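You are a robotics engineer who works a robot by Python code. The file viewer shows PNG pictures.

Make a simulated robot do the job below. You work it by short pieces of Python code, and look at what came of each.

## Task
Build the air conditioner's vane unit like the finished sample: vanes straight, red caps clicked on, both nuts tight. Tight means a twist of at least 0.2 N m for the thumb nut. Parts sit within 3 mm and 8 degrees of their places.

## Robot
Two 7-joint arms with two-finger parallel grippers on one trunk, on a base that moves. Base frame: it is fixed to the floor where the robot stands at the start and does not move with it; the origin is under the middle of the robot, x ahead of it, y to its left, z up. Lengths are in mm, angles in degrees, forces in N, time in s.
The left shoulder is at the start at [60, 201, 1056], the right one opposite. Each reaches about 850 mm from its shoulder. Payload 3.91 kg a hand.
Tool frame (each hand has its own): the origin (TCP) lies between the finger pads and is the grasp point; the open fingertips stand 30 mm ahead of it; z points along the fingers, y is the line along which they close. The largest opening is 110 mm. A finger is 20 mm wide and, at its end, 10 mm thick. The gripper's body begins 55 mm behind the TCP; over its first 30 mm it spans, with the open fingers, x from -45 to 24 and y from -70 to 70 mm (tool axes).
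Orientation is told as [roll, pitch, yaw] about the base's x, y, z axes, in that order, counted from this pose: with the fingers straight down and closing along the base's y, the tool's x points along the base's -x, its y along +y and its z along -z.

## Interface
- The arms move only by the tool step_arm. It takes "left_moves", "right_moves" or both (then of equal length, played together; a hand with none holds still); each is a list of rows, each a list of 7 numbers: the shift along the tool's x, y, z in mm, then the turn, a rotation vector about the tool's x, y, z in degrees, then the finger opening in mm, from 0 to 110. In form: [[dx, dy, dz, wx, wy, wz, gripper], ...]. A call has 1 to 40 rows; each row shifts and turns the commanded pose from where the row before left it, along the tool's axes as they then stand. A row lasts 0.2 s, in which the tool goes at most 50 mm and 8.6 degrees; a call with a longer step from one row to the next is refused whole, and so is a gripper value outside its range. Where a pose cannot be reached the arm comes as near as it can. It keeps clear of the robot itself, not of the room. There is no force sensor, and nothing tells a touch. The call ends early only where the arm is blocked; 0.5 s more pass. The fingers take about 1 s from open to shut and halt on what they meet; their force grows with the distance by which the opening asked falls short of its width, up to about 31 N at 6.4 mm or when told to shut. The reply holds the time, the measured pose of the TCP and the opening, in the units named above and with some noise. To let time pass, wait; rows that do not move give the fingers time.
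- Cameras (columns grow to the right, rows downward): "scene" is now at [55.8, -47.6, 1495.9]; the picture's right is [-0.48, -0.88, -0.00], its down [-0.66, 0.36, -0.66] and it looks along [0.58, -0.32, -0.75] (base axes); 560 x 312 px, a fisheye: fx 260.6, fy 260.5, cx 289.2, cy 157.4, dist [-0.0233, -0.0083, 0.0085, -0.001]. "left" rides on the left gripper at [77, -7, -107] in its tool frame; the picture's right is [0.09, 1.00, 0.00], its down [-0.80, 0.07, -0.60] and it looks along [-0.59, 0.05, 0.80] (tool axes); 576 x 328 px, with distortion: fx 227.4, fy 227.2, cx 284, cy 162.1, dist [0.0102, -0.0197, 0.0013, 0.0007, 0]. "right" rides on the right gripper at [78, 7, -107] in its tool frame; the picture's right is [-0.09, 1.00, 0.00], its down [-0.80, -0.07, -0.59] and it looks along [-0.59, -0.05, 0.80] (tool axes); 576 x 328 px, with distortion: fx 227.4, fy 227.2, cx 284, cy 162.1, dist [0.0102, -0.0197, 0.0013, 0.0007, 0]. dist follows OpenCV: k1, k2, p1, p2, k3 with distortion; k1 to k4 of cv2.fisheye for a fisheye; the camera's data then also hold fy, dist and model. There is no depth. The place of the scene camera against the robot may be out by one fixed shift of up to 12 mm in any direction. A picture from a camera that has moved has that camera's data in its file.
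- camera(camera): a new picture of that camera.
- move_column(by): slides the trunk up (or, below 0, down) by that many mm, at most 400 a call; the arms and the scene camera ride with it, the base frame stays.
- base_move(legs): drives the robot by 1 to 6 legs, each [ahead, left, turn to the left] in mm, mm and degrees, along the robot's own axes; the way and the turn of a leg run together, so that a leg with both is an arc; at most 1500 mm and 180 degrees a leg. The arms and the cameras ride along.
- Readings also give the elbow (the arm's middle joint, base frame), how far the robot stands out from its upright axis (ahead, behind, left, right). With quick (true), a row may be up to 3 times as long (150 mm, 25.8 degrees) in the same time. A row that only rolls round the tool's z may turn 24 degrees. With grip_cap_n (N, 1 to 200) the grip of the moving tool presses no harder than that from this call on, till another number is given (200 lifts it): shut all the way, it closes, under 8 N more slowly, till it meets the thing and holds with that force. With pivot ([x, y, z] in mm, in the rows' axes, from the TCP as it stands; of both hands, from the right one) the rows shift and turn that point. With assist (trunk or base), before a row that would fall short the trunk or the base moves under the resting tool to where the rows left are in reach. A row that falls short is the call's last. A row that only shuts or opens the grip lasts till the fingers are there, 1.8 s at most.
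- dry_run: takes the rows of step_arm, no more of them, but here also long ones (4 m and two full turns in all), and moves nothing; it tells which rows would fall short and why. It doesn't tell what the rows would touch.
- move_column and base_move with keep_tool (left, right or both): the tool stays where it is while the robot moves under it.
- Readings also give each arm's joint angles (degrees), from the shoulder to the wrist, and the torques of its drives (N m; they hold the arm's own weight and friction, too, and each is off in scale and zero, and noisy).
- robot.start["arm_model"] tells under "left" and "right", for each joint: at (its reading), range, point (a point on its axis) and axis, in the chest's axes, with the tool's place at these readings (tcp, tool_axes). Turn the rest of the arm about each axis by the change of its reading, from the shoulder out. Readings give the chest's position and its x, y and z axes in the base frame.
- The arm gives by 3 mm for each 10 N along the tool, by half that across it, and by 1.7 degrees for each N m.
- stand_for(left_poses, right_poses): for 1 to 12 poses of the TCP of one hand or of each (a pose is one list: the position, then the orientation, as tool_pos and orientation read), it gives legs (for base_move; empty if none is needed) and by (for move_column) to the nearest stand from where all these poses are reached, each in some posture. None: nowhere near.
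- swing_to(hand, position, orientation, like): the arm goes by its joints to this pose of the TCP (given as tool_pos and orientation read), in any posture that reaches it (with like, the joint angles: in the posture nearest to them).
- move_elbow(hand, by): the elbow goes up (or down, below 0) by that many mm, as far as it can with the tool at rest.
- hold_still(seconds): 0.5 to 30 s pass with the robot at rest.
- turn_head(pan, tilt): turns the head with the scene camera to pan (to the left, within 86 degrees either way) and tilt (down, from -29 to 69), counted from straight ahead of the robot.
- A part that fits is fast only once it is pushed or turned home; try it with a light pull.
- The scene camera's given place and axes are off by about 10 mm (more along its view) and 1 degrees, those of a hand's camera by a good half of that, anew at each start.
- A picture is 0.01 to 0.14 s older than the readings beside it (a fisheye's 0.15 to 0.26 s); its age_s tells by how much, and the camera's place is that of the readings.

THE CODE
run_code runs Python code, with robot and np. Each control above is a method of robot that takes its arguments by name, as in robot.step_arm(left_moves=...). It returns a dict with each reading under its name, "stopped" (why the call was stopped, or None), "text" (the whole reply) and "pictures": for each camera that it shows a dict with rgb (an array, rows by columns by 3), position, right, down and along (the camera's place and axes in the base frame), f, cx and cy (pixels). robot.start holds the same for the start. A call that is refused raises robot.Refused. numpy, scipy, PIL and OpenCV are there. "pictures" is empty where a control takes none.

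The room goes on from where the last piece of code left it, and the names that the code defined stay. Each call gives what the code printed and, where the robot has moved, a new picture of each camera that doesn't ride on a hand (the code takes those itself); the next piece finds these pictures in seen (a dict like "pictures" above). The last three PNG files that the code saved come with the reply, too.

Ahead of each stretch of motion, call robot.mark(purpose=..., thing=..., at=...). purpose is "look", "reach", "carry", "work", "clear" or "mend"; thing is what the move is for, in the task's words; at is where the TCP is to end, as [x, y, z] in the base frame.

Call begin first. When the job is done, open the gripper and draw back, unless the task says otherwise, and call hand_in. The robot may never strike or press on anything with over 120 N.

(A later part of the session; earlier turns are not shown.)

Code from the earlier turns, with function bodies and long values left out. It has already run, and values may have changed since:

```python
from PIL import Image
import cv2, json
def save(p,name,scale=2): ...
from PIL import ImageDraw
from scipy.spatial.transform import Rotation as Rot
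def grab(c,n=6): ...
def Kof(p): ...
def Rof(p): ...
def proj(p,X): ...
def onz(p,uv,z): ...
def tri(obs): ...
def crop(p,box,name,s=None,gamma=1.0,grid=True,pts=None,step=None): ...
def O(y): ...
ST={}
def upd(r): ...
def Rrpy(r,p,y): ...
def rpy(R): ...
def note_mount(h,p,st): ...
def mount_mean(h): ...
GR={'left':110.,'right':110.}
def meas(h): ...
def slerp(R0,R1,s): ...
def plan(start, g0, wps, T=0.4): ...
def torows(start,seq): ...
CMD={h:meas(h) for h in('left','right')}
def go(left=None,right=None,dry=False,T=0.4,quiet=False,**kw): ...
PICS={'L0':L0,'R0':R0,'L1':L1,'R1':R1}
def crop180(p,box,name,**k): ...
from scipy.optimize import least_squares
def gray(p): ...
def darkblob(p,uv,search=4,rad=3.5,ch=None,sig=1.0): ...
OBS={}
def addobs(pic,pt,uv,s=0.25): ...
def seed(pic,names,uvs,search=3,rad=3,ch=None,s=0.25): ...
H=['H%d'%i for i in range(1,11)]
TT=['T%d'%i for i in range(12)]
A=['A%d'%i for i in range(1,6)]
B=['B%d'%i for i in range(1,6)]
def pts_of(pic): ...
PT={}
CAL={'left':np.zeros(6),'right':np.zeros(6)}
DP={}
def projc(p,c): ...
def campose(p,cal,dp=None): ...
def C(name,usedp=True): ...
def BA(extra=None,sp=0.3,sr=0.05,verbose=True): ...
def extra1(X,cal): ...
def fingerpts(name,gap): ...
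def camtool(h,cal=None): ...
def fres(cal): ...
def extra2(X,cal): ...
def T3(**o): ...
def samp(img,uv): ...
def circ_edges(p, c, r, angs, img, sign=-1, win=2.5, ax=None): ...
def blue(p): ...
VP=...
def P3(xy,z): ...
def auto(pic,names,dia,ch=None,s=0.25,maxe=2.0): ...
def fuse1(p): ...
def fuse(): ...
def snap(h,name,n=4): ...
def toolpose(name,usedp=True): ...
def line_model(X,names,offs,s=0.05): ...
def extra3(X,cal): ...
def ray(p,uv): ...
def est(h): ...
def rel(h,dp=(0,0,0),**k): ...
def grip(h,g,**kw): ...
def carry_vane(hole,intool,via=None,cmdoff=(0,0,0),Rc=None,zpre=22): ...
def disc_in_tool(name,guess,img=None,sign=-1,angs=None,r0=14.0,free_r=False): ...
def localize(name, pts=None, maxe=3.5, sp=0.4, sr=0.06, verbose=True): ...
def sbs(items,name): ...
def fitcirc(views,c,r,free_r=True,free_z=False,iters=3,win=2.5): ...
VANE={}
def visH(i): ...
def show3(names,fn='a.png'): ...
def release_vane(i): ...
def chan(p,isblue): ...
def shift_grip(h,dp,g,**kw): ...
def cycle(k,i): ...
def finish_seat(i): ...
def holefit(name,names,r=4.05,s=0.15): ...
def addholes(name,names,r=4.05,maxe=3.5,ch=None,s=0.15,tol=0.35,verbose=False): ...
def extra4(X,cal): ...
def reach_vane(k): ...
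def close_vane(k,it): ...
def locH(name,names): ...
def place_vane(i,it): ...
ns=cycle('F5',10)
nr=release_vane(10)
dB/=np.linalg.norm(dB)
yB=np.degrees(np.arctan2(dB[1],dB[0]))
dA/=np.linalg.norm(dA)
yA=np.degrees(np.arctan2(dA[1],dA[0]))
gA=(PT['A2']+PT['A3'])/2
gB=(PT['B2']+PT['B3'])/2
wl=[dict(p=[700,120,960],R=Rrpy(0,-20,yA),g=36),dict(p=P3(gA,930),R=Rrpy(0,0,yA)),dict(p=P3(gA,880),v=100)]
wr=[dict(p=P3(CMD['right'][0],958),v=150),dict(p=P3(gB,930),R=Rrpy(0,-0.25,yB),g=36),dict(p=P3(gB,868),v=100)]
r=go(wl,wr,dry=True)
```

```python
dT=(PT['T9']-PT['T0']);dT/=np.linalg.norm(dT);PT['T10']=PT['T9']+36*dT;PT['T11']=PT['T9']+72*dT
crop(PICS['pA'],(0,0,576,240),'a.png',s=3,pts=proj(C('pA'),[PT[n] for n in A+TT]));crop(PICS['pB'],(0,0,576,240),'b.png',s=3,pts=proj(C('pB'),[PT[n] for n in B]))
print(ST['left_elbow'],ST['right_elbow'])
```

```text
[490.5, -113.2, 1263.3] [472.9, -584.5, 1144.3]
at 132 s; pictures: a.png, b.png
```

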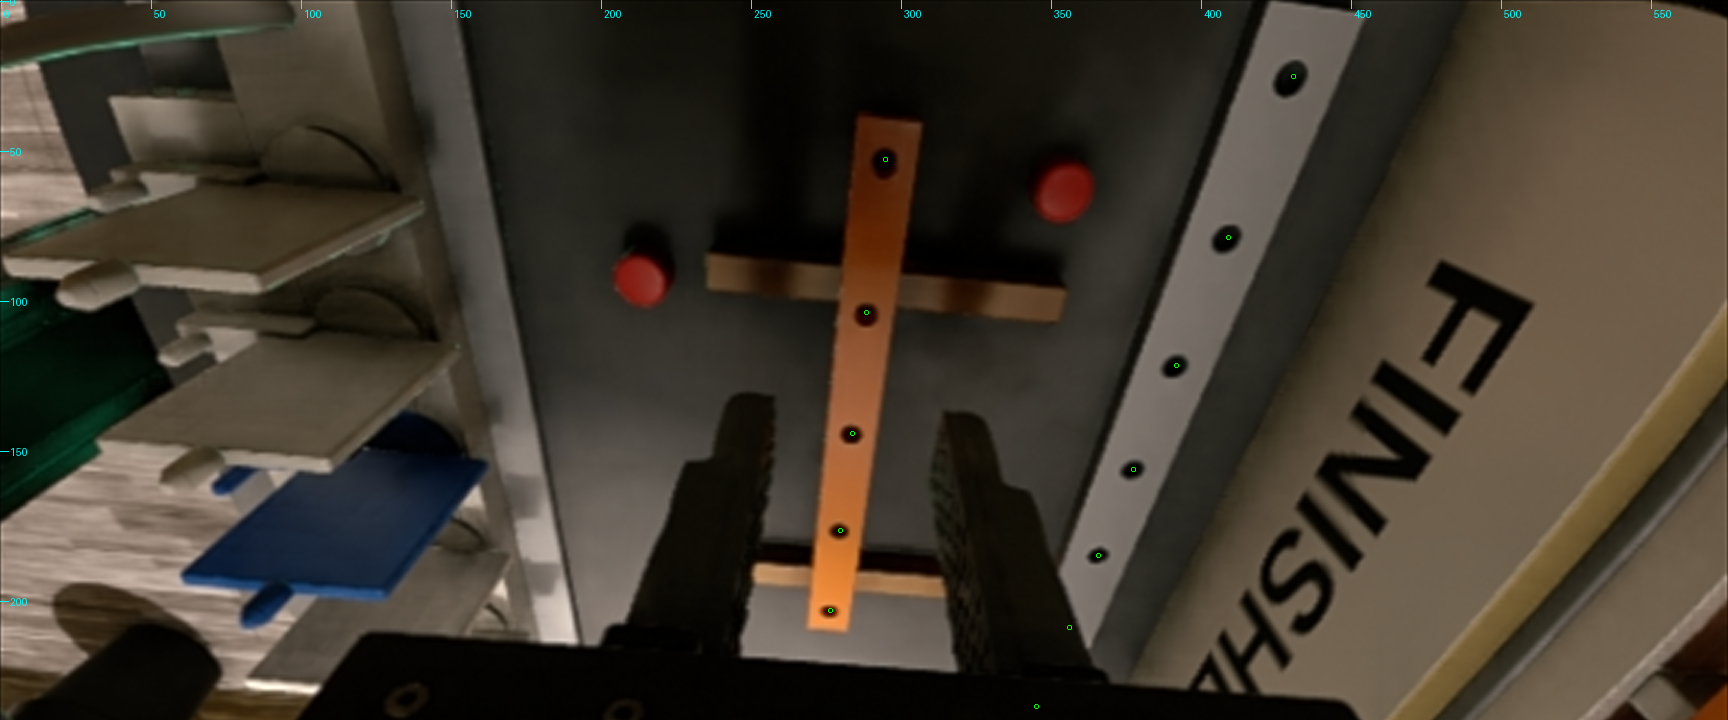

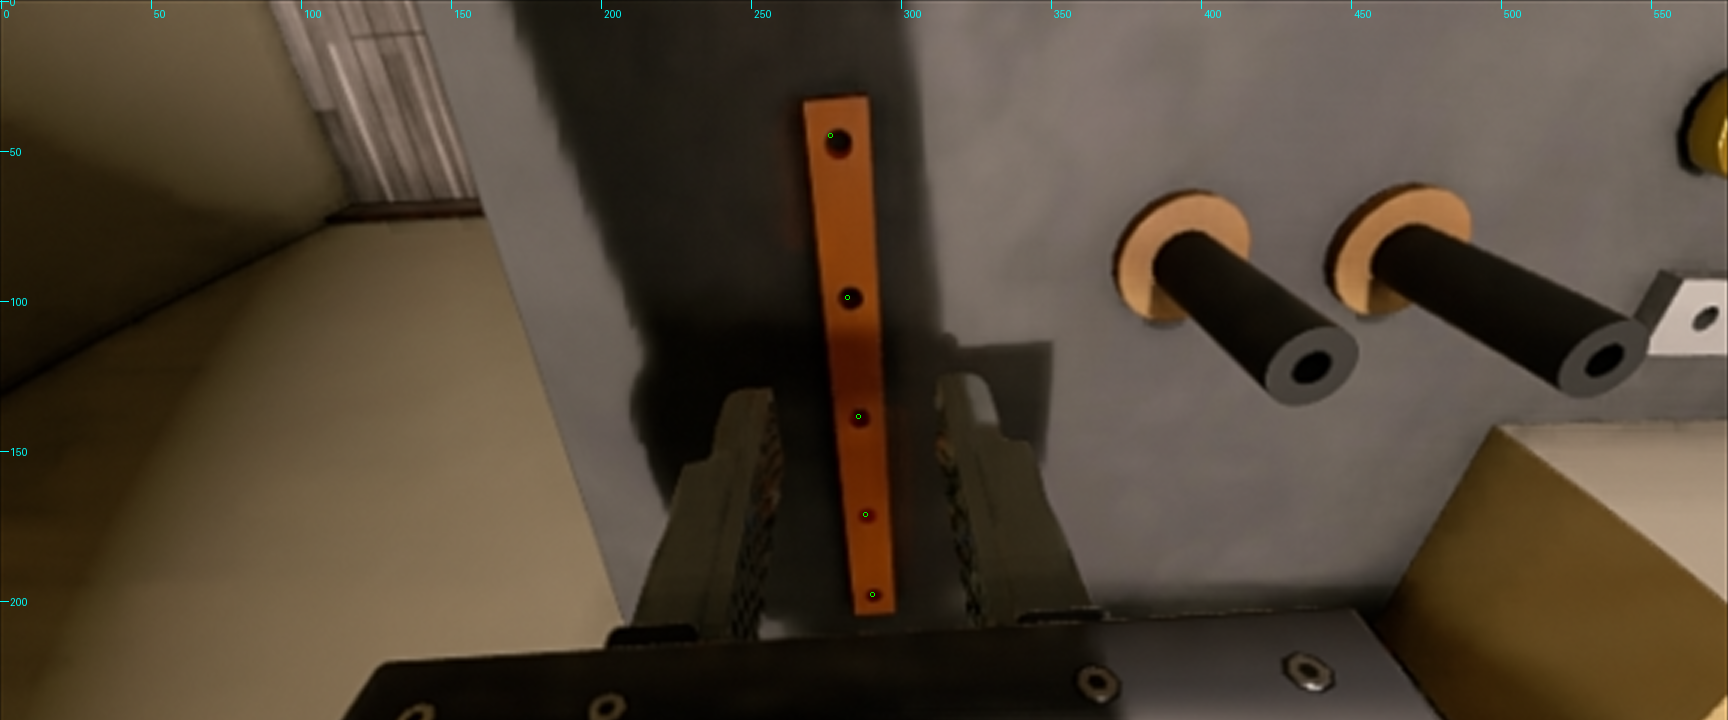

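```python
print('nozzle',T3(R0=(63,203),R1=(184,106)),'head back',T3(R0=(2,198),R1=(93,108)))
def red(p): return np.asarray(p['rgb'],float)[:,:,0]
print(addholes('pA',A,r=3.3,ch=0,verbose=True,tol=0.5));print(addholes('pA',TT[:5],r=3.5,verbose=True));print(addholes('pB',B,r=3.3,ch=0,verbose=True,tol=0.5,maxe=5));print(addholes('pB',['T11'],r=3.5,verbose=True,maxe=6))
for n in ['g_K1','c_K1','g_K2','g_K3']: print(n,addholes(n,['T11','T10','T9'],r=3.5),addholes(n,['B1'],r=3.3,ch=0,tol=0.5,maxe=5))
for n in ['rel10','pre8','R6','m6','pre5','pre6']: print(n,addholes(n,A,r=3.3,ch=0,tol=0.5))
del OBS[('R1','B1')]
sd=BA(extra4,sp=0.4,sr=0.06,verbose=False);print(CAL,DP['pA'],DP['pB'],DP['L3'])
for n in ['H1','H10','T0','T11']+A+B: print(n,PT[n],sd.get(n))
```

```text
nozzle (array([ 402.14, -698.51, 1055.19]), [[0.2, 0.1], [-0.3, -0.2]]) head back (array([ 388.15, -790.2 , 1053.05]), [[-0.1, -0.0], [0.1, 0.0]])
pA A1 3.05 0.09 24
pA A2 3.01 0.03 24
pA A3 3.01 0.04 24
pA A4 2.85 0.06 24
pA A5 2.79 0.07 24
['A1', 'A2', 'A3', 'A4']
pA T0 3.63 0.08 24
pA T1 3.54 0.03 24
pA T2 3.47 0.05 24
pA T3 3.43 0.06 24
pA T4 3.46 0.07 24
['T0', 'T1', 'T2', 'T3', 'T4']
pB B1 3.05 0.02 24
pB B2 3.0 0.06 24
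pB B3 2.96 0.04 24
pB B4 2.82 0.03 24
pB B5 2.85 0.08 24
['B1', 'B2', 'B3', 'B4', 'B5']
[]
g_K1 ['T11', 'T10', 'T9'] []
c_K1 ['T11', 'T10', 'T9'] []
g_K2 ['T11', 'T10', 'T9'] ['B1']
g_K3 ['T11', 'T10', 'T9'] ['B1']
rel10 ['A3', 'A5']
pre8 ['A1', 'A2', 'A3']
R6 []
m6 ['A1', 'A4']
pre5 ['A1', 'A4']
pre6 []
{'left': array([ 1.02,  0.24, -0.86, -0.49, -4.71, -1.  ]), 'right': array([-0.16,  0.37, -0.13, -2.03, -2.7 , -1.72])} [ 0.02  0.   -0.02  0.08  0.37  0.03] [-0.02  0.02 -0.01 -0.2  -0.37 -0.11] [ 0.13  0.01  0.09  0.52  0.63 -0.85]
H1 [605.32  43.17 818.42] [0.27 0.19 0.4 ]
H10 [ 579.52 -291.81  818.42] [0.25 0.19 0.4 ]
T0 [825.1   69.72 806.6 ] [0.3  0.24 0.41]
T11 [ 793.8  -337.06  806.61] [0.34 0.23 0.42]
A1 [733.44  51.5  818.66] [0.28 0.22 0.4 ]
A2 [730.41  15.64 818.66] [0.27 0.22 0.4 ]
A3 [727.36 -20.22 818.64] [0.26 0.22 0.4 ]
A4 [724.32 -56.08 818.64] [0.26 0.22 0.4 ]
A5 [721.31 -91.96 818.66] [0.27 0.22 0.4 ]
B1 [ 728.77 -566.44  806.29] [0.38 0.3  0.54]
B2 [ 764.74 -567.92  806.29] [0.38 0.31 0.54]
B3 [ 800.7  -569.41  806.29] [0.39 0.32 0.54]
B4 [ 836.68 -570.9   806.29] [0.39 0.34 0.54]
B5 [ 872.51 -571.93  806.  ] None
at 132 s; pictures: none, as the robot has not moved
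```

```python
def corr(h,name,p,R):
    # command that should bring the real tool to (p,R), from the offset seen in picture name
    t,Ra=toolpose(name);cp,cR=PICS[name]['cmd']
    return dict(p=np.array(p)+cp-t,R=(cR@Ra.T)@R)
dB=PT['B4']-PT['B1'];dB/=np.linalg.norm(dB);yB=np.degrees(np.arctan2(dB[1],dB[0]));PT['B5']=PT['B4']+36*dB
dA=PT['A5']-PT['A1'];dA/=np.linalg.norm(dA);yA=np.degrees(np.arctan2(dA[1],dA[0]))
gA=P3((PT['A2']+PT['A3'])/2,841.5);gB=P3((PT['B2']+PT['B3'])/2,830.0)
wl=[dict(**corr('left','pA',gA,Rrpy(0,0,yA)),v=50,g=28)];wr=[dict(**corr('right','pB',gB,Rrpy(0,0,yB)),v=50,g=28)]
go(wl,wr)
def barpose(name,names,guess=None,img=None,r=3.0,verbose=True):
    # bar holes in the tool frame from one picture: holes 36 apart on a line
    p=C(name);t,R=toolpose(name);img=red(p) if img is None else img
    G=np.array([PT[n] for n in names]) if guess is None else np.array([t+R@g for g in guess]);uv=[];ok=[]
    for i,g in enumerate(G):
        u=proj(p,g);rad=r*227/((g-p['position'])@p['along']);b=darkblob(p,u,max(2.5,rad),rad*1.3+0.8,0,sig=max(1,rad/2))
        if b is None: continue
        try: c,rr,e,E=fitcirc([(p,img,np.arange(0,360,15),1)],onz(p,b[0],g[2]),r,win=1.3,iters=2)
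        except Exception: continue
        if e<0.16 and abs(rr-r)<0.4 and len(E[0])>17: uv.append(proj(p,c));ok.append(i)
    uv=np.array(uv);g=(G-t)@R;o=np.arange(5)*36.-72
    def X(x): return x[:3]+np.outer(o,np.array([-1,x[3],x[4]])/np.linalg.norm([1,x[3],x[4]]))
    def f(x): return np.r_[(proj(p,t+X(x)[ok]@R.T)-uv).ravel()/0.15,(x[2]-g[2,2])/0.7,(x[4]-(g[4,2]-g[0,2])/144)/0.01]
    s=least_squares(f,[*g[2],0,0]);res=X(s.x)
    if verbose: print(name,'holes',ok,'centre in tool',s.x[:3],'yaw,pitch',np.degrees(s.x[3:]),'rms',np.sqrt(np.mean((s.fun[:-2]*0.15)**2)).round(2))
    return res
snap('left','gA');snap('right','gB')
addholes('gA',TT[:5],r=3.5);addholes('gA',A,r=3,ch=0);localize('gA');addholes('gB',B,r=3,ch=0);localize('gB')
for n,g in(('gA',A),('gB',B)):
    t,R=toolpose(n);print(n,t,rpy(R));barpose(n,g)
sbs([(PICS['gA'],(200,20,370,230),dict(s=4,gamma=0.7)),(PICS['gB'],(200,20,370,230),dict(s=4,gamma=0.7))],'a.png')
```

```text
left cmd [729.9   -3.21 839.46] [  0.21  -0.02 -95.02] meas [727.7, -2.5, 840.0] [0.1, 0.1, -95.1] gap 28.1 q [-29.3, 65.6, -59.0, 85.7, -138.5, -51.5, 58.0] t 134.0
right cmd [ 784.81 -568.95  828.85] [-0.06 -0.32 -2.46] meas [782.8, -567.5, 829.7] [0.2, -0.2, -2.2] gap 28.2 q [24.1, 69.0, 35.0, 47.0, -55.3, 73.1, 5.2] t 134.0
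gA n 9 dp [-0.02 -0.02  0.03  0.22 -0.18  0.53] rms 0.05
gB n 2 dp [-0.02 -0.02 -0.01  0.26 -0.48  0.37] rms 0.06
gA [728.37  -2.22 840.33] [  0.14   0.09 -95.11]
gA holes [0, 1, 2, 3] centre in tool [-18.15   0.56  21.82] yaw,pitch [ 0.27 -0.23] rms 0.06
gB [ 783.03 -568.66  830.2 ] [ 0.14 -0.23 -2.16]
gB holes [0, 1] centre in tool [-17.66  -0.14  24.21] yaw,pitch [-0.2   0.21] rms 0.02
at 134 s; pictures: scene, a.png
```

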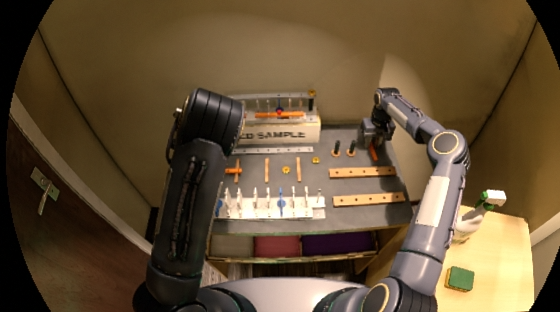

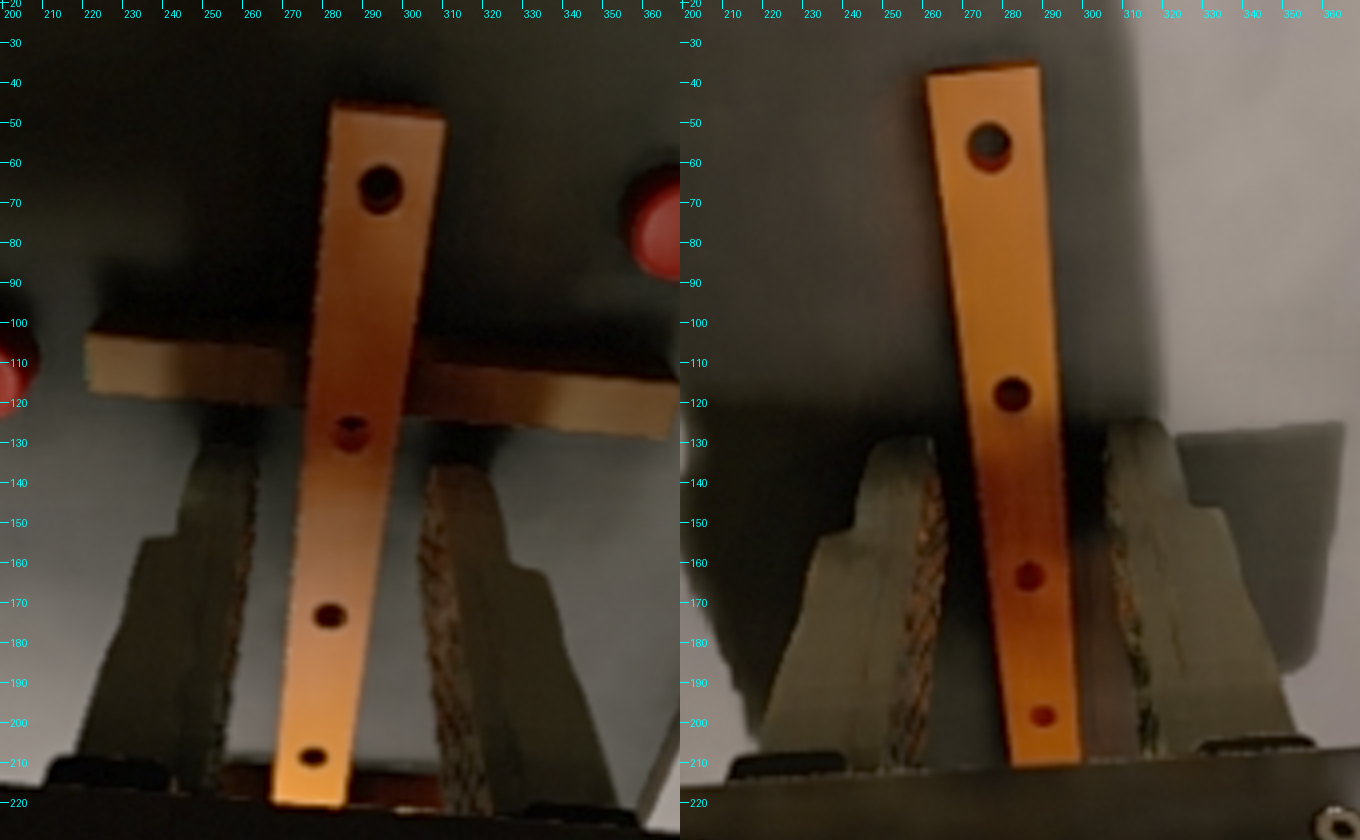

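```python
def grip2(gl,gr,**kw):
    r=upd(robot.step_arm(left_moves=[[0,0,0,0,0,0,float(gl)]],right_moves=[[0,0,0,0,0,0,float(gr)]],**kw));GR['left']=float(gl);GR['right']=float(gr)
    print('gaps',ST['left_finger_gap'],ST['right_finger_gap'],r['stopped'])
def green(p): return np.asarray(p['rgb'],float)[:,:,1]
def barpose(name,guess,r=3.0,verbose=True,ch=1):
    p=C(name);t,R=toolpose(name);img=np.asarray(p['rgb'],float)[:,:,ch]
    G=np.array([t+R@g for g in guess]);uv=[];ok=[]
    for i,g in enumerate(G):
        u=proj(p,g)
        if u[1]>(205 if p['cam']=='right' else 215): continue
        try: c,rr,e,E=fitcirc([(p,img,np.arange(0,360,15),1)],g,r,win=1.6,iters=3)
        except Exception: continue
        if e<0.16 and abs(rr-r)<0.4 and len(E[0])>17: uv.append(proj(p,c));ok.append(i)
    uv=np.array(uv);g=np.array(guess);o=np.arange(5)*36.-72
    def X(x): return x[:3]+np.outer(o,np.array([-1,x[3],x[4]])/np.linalg.norm([1,x[3],x[4]]))
    def f(x): return np.r_[(proj(p,t+X(x)[ok]@R.T).reshape(-1,2)-uv).ravel()/0.15,(x[2]-g[2,2])/0.4,(x[4]-(g[4,2]-g[0,2])/144)/0.005]
    s=least_squares(f,[*g[2],0,0]);res=X(s.x)
    if verbose: print(name,'holes',ok,'centre in tool',s.x[:3],'yaw,pitch',np.degrees(s.x[3:]),'rms',np.sqrt(np.mean((s.fun[:-2]*0.15)**2)).round(2))
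    return res
grip2(0,0)
snap('left','cA');snap('right','cB');addholes('cA',TT[:5],r=3.5);localize('cA')
BT={}
for n,g in(('cA',A),('cB',B)):
    t,R=toolpose(n);print(n,t,rpy(R));G=(np.array([PT[k] for k in g])-t)@R;G[:,1]=0;BT[n]=barpose(n,G)
sbs([(PICS[n],(200,20,370,230),dict(s=4,gamma=0.7,pts=proj(C(n),toolpose(n)[0]+BT[n]@toolpose(n)[1].T))) for n in('cA','cB')],'a.png')
```

```text
gaps 13.1 12.9 None
cA n 5 dp [-0.03 -0.02  0.02  0.2  -0.09  0.4 ] rms 0.04
cA [728.42  -1.76 840.64] [  0.13   0.1  -95.11]
cA holes [0, 1, 2, 3] centre in tool [-18.55   0.51  22.07] yaw,pitch [ 0.29 -0.16] rms 0.07
cB [ 782.74 -568.01  829.93] [ 0.12 -0.22 -2.41]
cB holes [0, 1, 2] centre in tool [-17.34   0.17  23.98] yaw,pitch [0.   0.27] rms 0.06
at 135 s; pictures: scene, a.png
```

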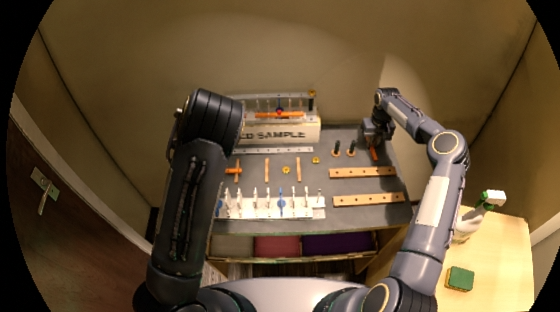

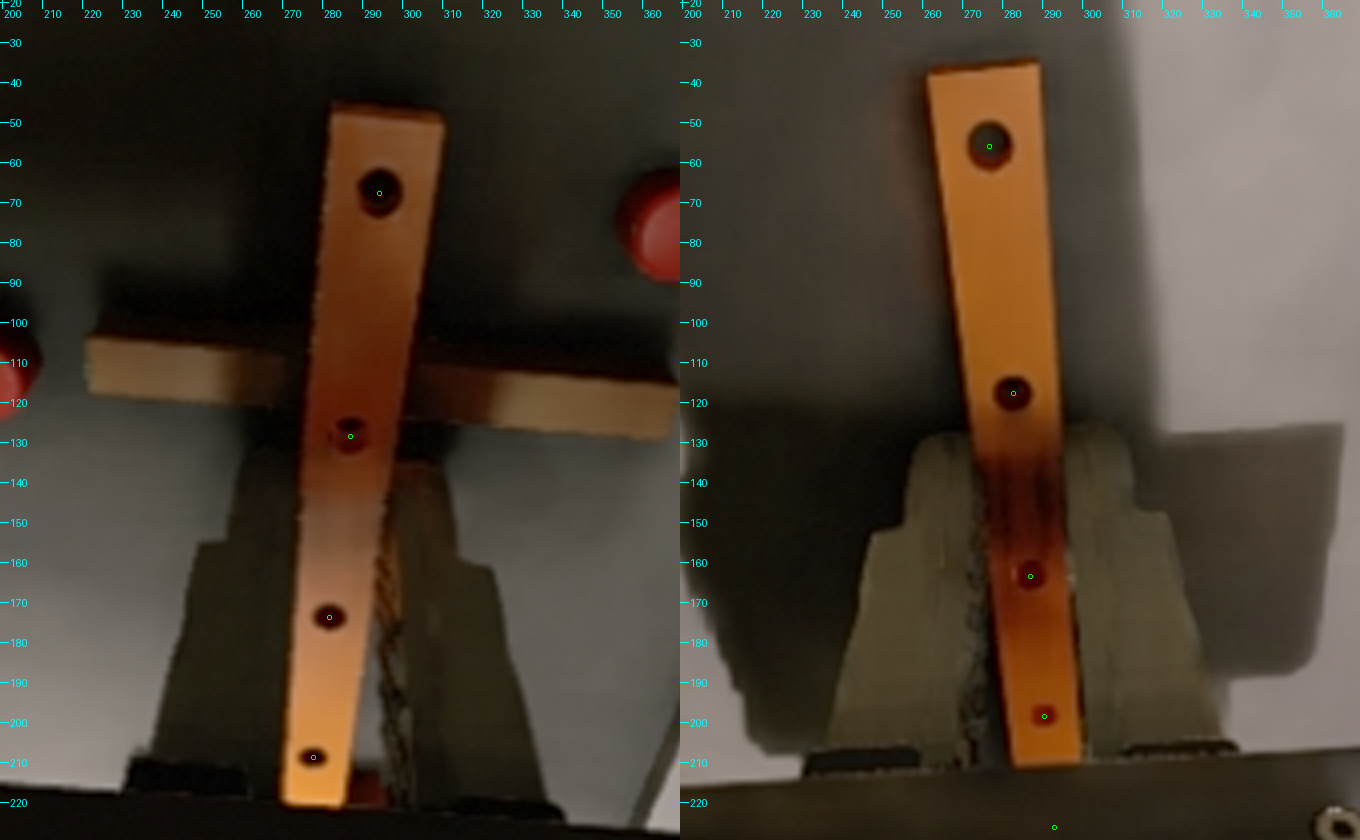

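```python
for n in ['rel8','rel9','pre9','in9','pre10','in10','rel10']:
    if n[:3]=='rel': locH(n,H[int(n[3:]):])
YAW=-np.degrees(np.arctan2(*(PT['H1']-PT['H10'])[:2]));U=np.array([np.cos(np.radians(YAW)),np.sin(np.radians(YAW)),0]);V=np.array([-U[1],U[0],0]);print(YAW)
def rect(name,c,half=(7,7),ppm=14,e1=None,e2=None,stretch=True,cross=None,label=None):
    # plane view: picture right = -V (robot's right), up = +U
    p=C(name) if isinstance(name,str) else name;e1=-V if e1 is None else e1;e2=-U if e2 is None else e2
    a=np.arange(-half[0]*ppm,half[0]*ppm+1)/ppm;b=np.arange(-half[1]*ppm,half[1]*ppm+1)/ppm;aa,bb=np.meshgrid(a,b)
    X=c+aa[...,None]*e1+bb[...,None]*e2;uv=projc(p,(X.reshape(-1,3)-p['position'])@Rof(p)).reshape(*aa.shape,2).astype(np.float32)
    im=cv2.remap(np.asarray(p['rgb'],np.float32),uv[...,0],uv[...,1],cv2.INTER_CUBIC)
    if stretch: lo,hi=np.percentile(im,[0.5,99.5]);im=(im-lo)/(hi-lo+1e-6)*255
    im=Image.fromarray(np.clip(im,0,255).astype(np.uint8));d=ImageDraw.Draw(im);cx,cy=half[0]*ppm,half[1]*ppm
    for k in range(-int(half[0]),int(half[0])+1): d.line([cx+k*ppm,0,cx+k*ppm,7 if k%5==0 else 3],fill=(0,255,255))
    for k in range(-int(half[1]),int(half[1])+1): d.line([0,cy+k*ppm,7 if k%5==0 else 3,cy+k*ppm],fill=(0,255,255))
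    d.line([cx-4,cy,cx+4,cy],fill=(0,255,0));d.line([cx,cy-4,cx,cy+4],fill=(0,255,0))
    for r in (cross or []): d.ellipse([cx-r*ppm,cy-r*ppm,cx+r*ppm,cy+r*ppm],outline=(255,0,0))
    d.text((10,10),label or (name if isinstance(name,str) else ''),fill=(255,0,255));return im
def tile(rows,fn):
    w=max(i.width for r in rows for i in r)+2;h=max(i.height for r in rows for i in r)+2;o=Image.new('RGB',(w*max(len(r) for r in rows),h*len(rows)))
    for y,r in enumerate(rows):
        for x,i in enumerate(r): o.paste(i,(x*w,y*h))
    o.save(fn)
print('blue tip',T3(rel8=(278,57.8),rel10=(410,45.3)),'white7',T3(rel7=(277.7,54.3),rel10=(471.5,39.3)))
rows=[]
for i,ns in((8,['rel8','pre9','rel9','pre10','rel10']),(7,['rel7','pre8','rel8','rel9','rel10'])):
    rows.append([rect(n,P3(PT['H%d'%i]-38*U,841 if i==8 else 838),half=(10,10),cross=[1.3]) for n in ns])
tile(rows,'a.png')
```

```text
rel8 n 7 dp [ 0.04  0.01 -0.02  0.29  0.11 -0.13] rms 0.06
rel9 n 7 dp [ 0.02 -0.01  0.01  0.08  0.82 -0.13] rms 0.05
rel10 n 8 dp [ 0.04 -0.04  0.04  0.26  0.19  0.59] rms 0.08
-4.403441816891014
blue tip (array([ 546.54, -217.43,  843.49]), [[-0.0, -0.5], [-0.1, 0.5]]) white7 (array([ 549.65, -181.6 ,  839.37]), [[-0.1, -0.9], [-0.2, 1.0]])
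at 135 s; pictures: a.png
```

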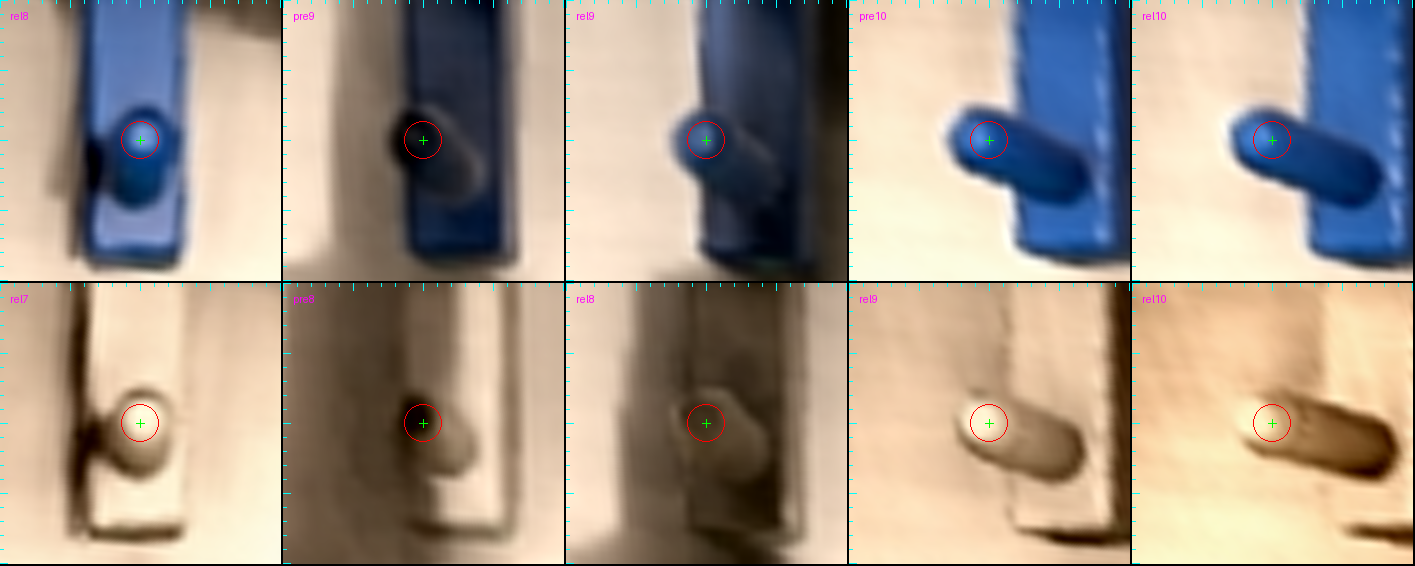

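```python
ZT={i:(843.5 if i in(3,8) else 839.5) for i in range(1,11)}
CP={i:P3(PT['H%d'%i]-38*U,ZT[i]) for i in range(1,11)}
rel_={i:('R9' if i==1 else 'rel%d'%i) for i in range(1,11)}
r1=[rect(rel_[i],CP[i],half=(6,8),ppm=24,cross=[1.3]) for i in range(1,11)]
r2=[rect(rel_[min(i+1,10)],CP[i],half=(6,8),ppm=24,cross=[1.3]) for i in range(1,11)]
tile([r1[:5],r2[:5]],'a.png');tile([r1[5:],r2[5:]],'b.png')
for i in VANE: print(i,VANE[i]['err'],rpy(VANE[i]['R']))
```

```text
2 [ 0.28 -0.58  1.78] [ 0.25 -0.11 -4.49]
3 [ 0.48 -0.17  2.17] [-0.05  0.08 -4.52]
4 [ 0.74 -0.05  2.74] [-0.05  0.07 -4.44]
5 [ 0.55 -0.44  1.24] [-0.03 -0.05 -4.32]
6 [ 0.88 -0.12  1.58] [-0.21 -1.88 -4.3 ]
7 [ 0.85 -0.27  1.62] [ 0.08 -0.07 -4.24]
8 [ 0.46 -0.22  1.41] [-0.04 -0.02 -4.21]
9 [ 0.86 -0.56  2.54] [ 0.23 -0.14 -4.29]
10 [ 0.25 -0.34  3.05] [ 0.2   0.01 -4.31]
at 135 s; pictures: a.png, b.png
```

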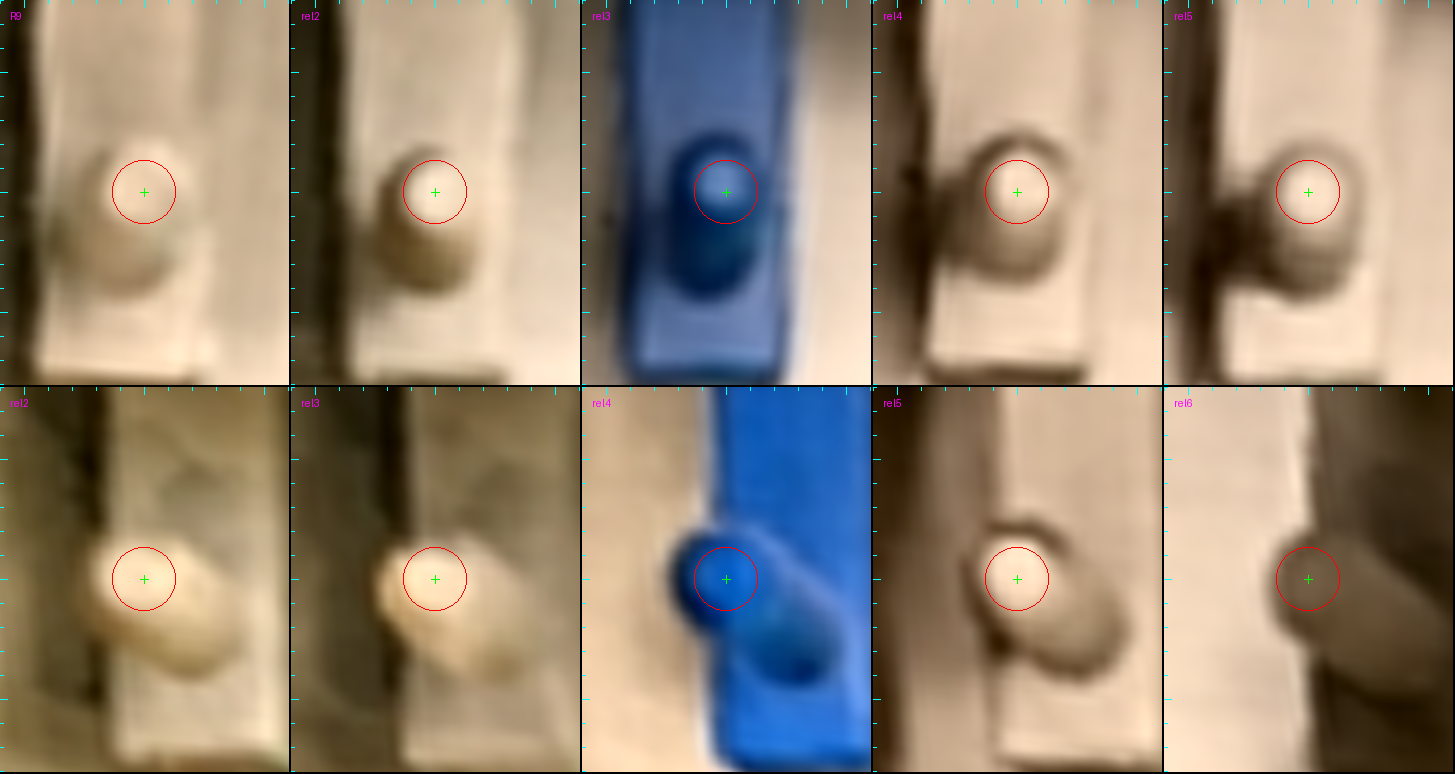

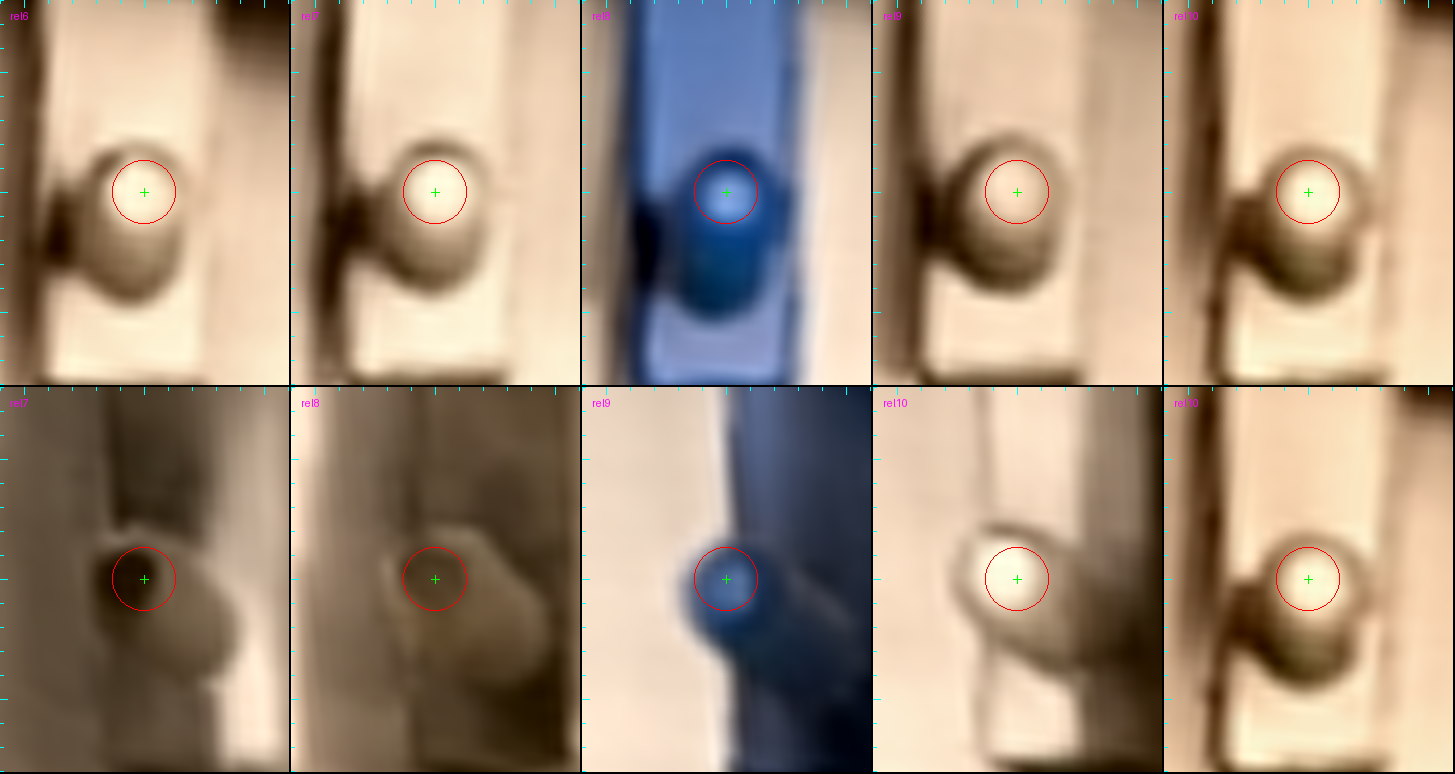

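```python
def bar_target(holes_tool,pins,zbot,Rnom):
    # tool pose that puts the bar's holes over the pins, bar level with its underside at zbot
    d=holes_tool[4]-holes_tool[0];d/=np.linalg.norm(d);w=np.array(pins[4])-pins[0];w[2]=0;w/=np.linalg.norm(w)
    R=Rot.align_vectors([w,Rnom[:,1]],[d,[0,1,0]],weights=[1000,1])[0].as_matrix()
    c=P3(np.mean(pins,0),zbot+8);return c-R@holes_tool.mean(0),R
pinsA=np.array([CP[i] for i in (1,2,3,4,5)]);pinsB=np.array([CP[i] for i in (10,9,8,7,6)])
tA,RA=bar_target(BT['cA'],pinsA,850,Rrpy(0,0,YAW-90));tB,RB=bar_target(BT['cB'],pinsB,850,Rrpy(0,0,YAW+90))
print(tA,rpy(RA),tB,rpy(RB))
pl=CMD['left'][0];pr=CMD['right'][0];oA=np.array([1.2,-0.6,-1.2]);oB=np.array([2,-1,-2])
wl=[dict(p=P3(pl,955),v=130),dict(p=P3(tA,955)-8*U+[0,0,0],R=RA,v=150),dict(p=P3(tA,905)-4*U+oA,v=90),dict(p=tA+oA,v=50)]
wr=[dict(p=P3(pr,950),v=150),dict(p=P3(tB,955)-8*U,R=RB,v=200),dict(p=P3(tB,905)-4*U+oB,v=90),dict(p=tB+oB,v=50)]
r=go(wl,wr,dry=True)
if 'every row' in r['text']:
    robot.mark(purpose='carry',thing='link bars onto the crank pins',at=list(tB))
    go(wl,wr)
    snap('left','qA');snap('right','qB')
    for n,k,pins in(('qA','cA',pinsA),('qB','cB',pinsB)):
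        t,R=toolpose(n);h=barpose(n,BT[k]);print(rpy(R));print(t+h@R.T-pins)
    crop(PICS['qA'],(0,0,576,240),'a.png',s=3,gamma=0.7);crop(PICS['qB'],(0,0,576,240),'b.png',s=3,gamma=0.7)
```

```text
[562.9   -7.24 880.12] [  0.     0.16 -94.7 ] [ 545.99 -234.55  881.89] [ 0.   -0.27 85.6 ]
23 rows every row is in reach
left cmd [564.1   -7.84 878.92] [ -0.     0.16 -94.7 ] meas [563.3, -7.0, 880.2] [-0.3, 0.2, -94.7] gap 13.1 q [-51.6, 52.8, -70.6, 121.9, -133.6, -41.5, 46.5] t 140.2
right cmd [ 547.99 -235.55  879.89] [ 0.   -0.27 85.6 ] meas [546.9, -234.3, 883.5] [0.1, -0.2, 85.5] gap 12.9 q [5.9, 56.9, 49.6, 110.1, -66.5, 65.3, -8.5] t 140.2
qA holes [0, 2, 3] centre in tool [-18.55   0.51  22.03] yaw,pitch [ 0.18 -0.17] rms 0.0
[ -0.32   0.14 -94.64]
[[ 0.85  0.2  18.46]
 [ 0.8   0.21 18.48]
 [ 0.76  0.21 14.49]
 [ 0.74  0.22 18.51]
 [ 0.7   0.21 18.53]]
qB holes [0] centre in tool [-17.4    0.17  23.98] yaw,pitch [-0.06  0.27] rms 0.0
[ 0.13 -0.22 85.6 ]
[[ 0.23  0.65 20.45]
 [ 0.25  0.66 20.42]
 [ 0.28  0.67 16.39]
 [ 0.35  0.68 20.36]
 [ 0.39  0.66 20.33]]
at 140 s; pictures: scene, a.png, b.png
```

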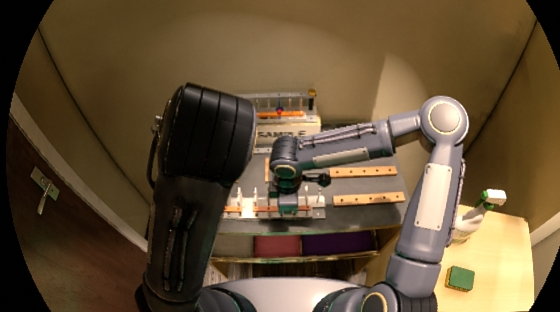

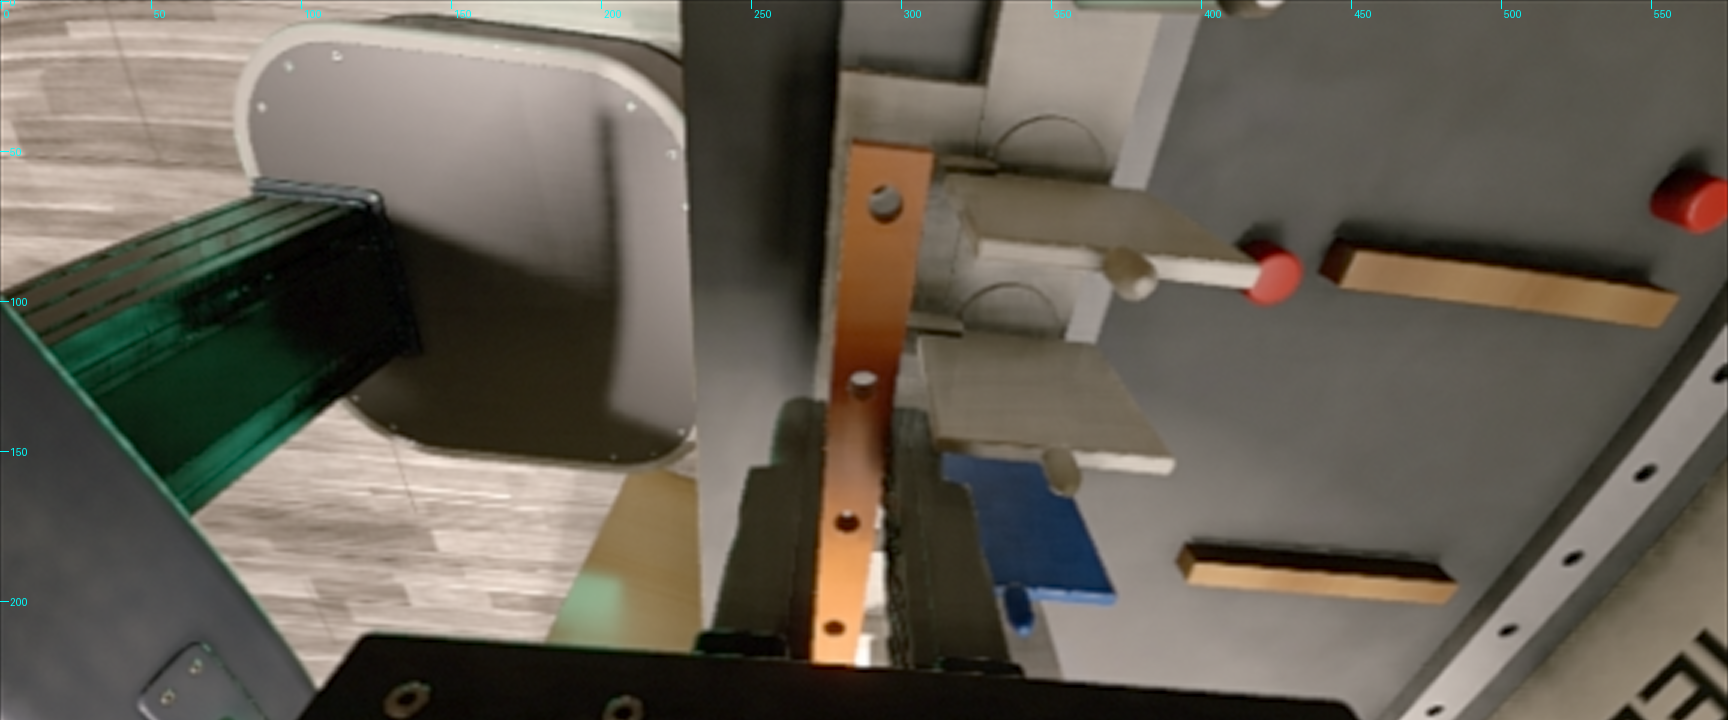

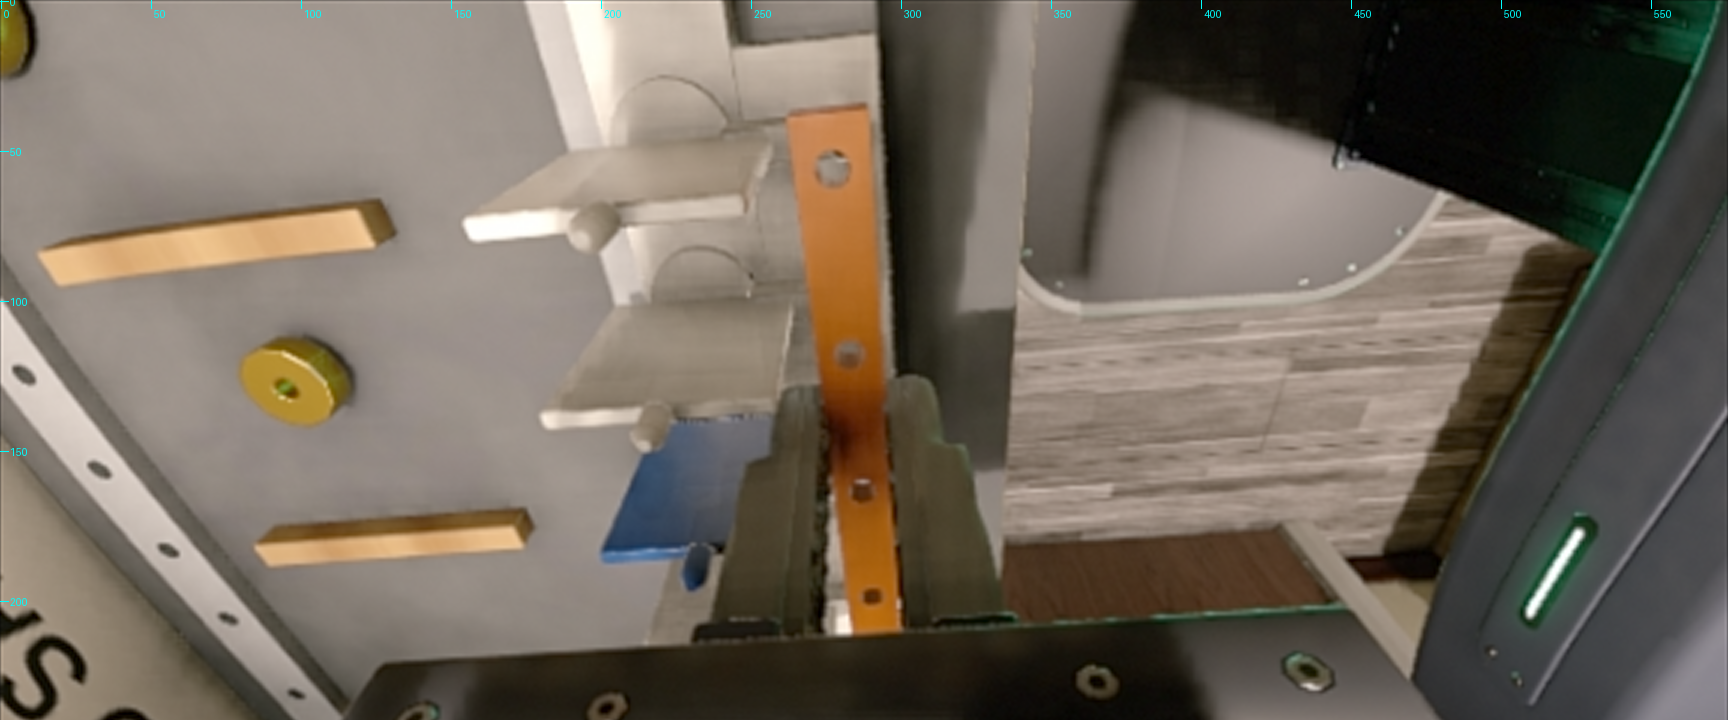

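```python
print(addholes('qA',TT,r=3.5),addholes('qB',TT,r=3.5))
for n in('qA','qB'): localize(n)
ZP=884.5
rows=[]
for n,ii in(('qA',(1,2,3)),('qB',(10,9,8))):
    rows.append([rect(n,P3(PT['H%d'%i],820.3),half=(17,17),ppm=9,cross=[14]) for i in ii[:2]]+[rect(n,P3(PT['H%d'%i],ZP),half=(7,7),ppm=22,cross=[1.3]) for i in ii])
rows.append([rect(n,P3(PT['H%d'%i],ZP),half=(7,7),ppm=22,cross=[1.3]) for n,i in(('rel2',1),('rel2',2),('rel10',10),('rel10',9),('rel10',8))])
tile(rows,'a.png')
for n,k,pins in(('qA','cA',pinsA),('qB','cB',pinsB)):
    t,R=toolpose(n);print(rpy(R));print(t+BT[k]@R.T-pins)
```

```text
['T3', 'T4', 'T5', 'T6'] ['T5', 'T6', 'T7', 'T8']
qA n 4 dp [-0.03 -0.03  0.03  0.08  0.19  0.27] rms 0.09
qB n 4 dp [-0.05 -0.   -0.05  0.   -0.97  0.01] rms 0.09
[ -0.29   0.11 -94.61]
[[ 0.86  0.32 18.72]
 [ 0.91  0.32 18.75]
 [ 0.96  0.32 14.78]
 [ 1.04  0.32 18.81]
 [ 1.09  0.31 18.84]]
[ 0.12 -0.17 85.55]
[[ 0.33 -0.49 20.44]
 [ 0.34 -0.48 20.38]
 [ 0.36 -0.47 16.32]
 [ 0.42 -0.46 20.26]
 [ 0.44 -0.48 20.19]]
at 140 s; pictures: a.png
```

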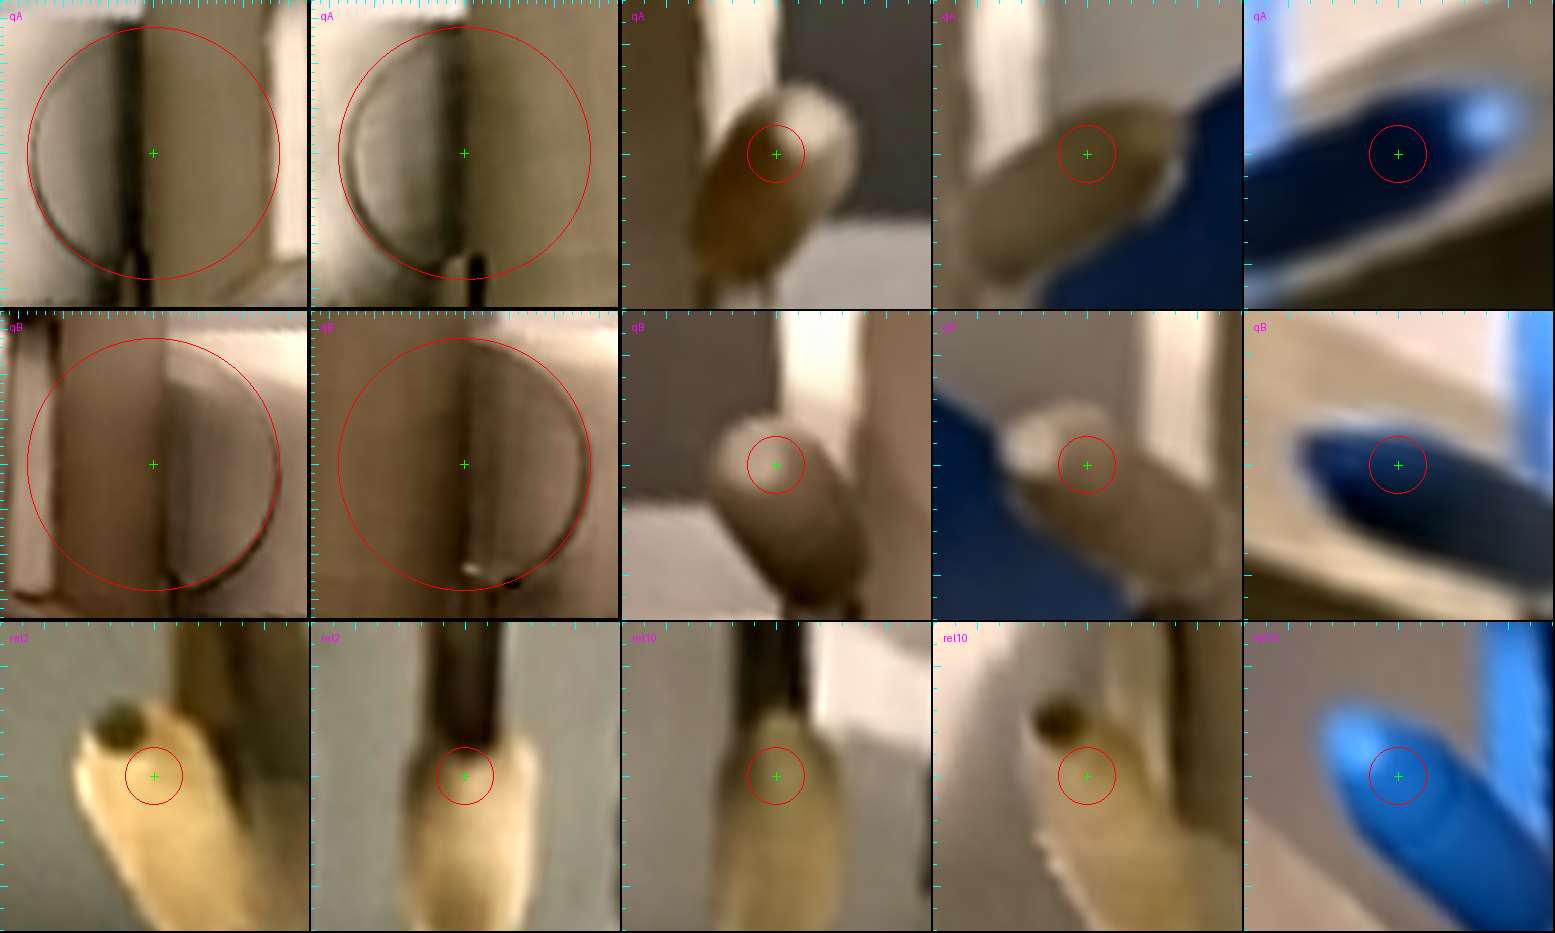

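```python
ZP=887.4
rows=[]
for n,ii in(('qA',(1,2,3)),('qB',(10,9,8))):
    rows.append([rect(n,P3(PT['H%d'%i],ZP),half=(5,5),ppm=28,cross=[1.2],label=n+' %d'%i) for i in ii])
rows[0]+=[rect(n,P3(PT['H%d'%i],ZP),half=(5,5),ppm=28,cross=[1.2],label=n+' %d'%i) for n,i in(('rel2',1),('rel3',2),('rel4',3))]
rows[1]+=[rect(n,P3(PT['H%d'%i],ZP),half=(5,5),ppm=28,cross=[1.2],label=n+' %d'%i) for n,i in(('rel10',10),('rel10',9),('rel10',8))]
rows.append([rect('qA',CP[1],half=(5,5),ppm=28,cross=[1.2]),rect('qB',CP[10],half=(5,5),ppm=28,cross=[1.2])])
tile(rows,'a.png')
```

```text
at 140 s; pictures: a.png
```

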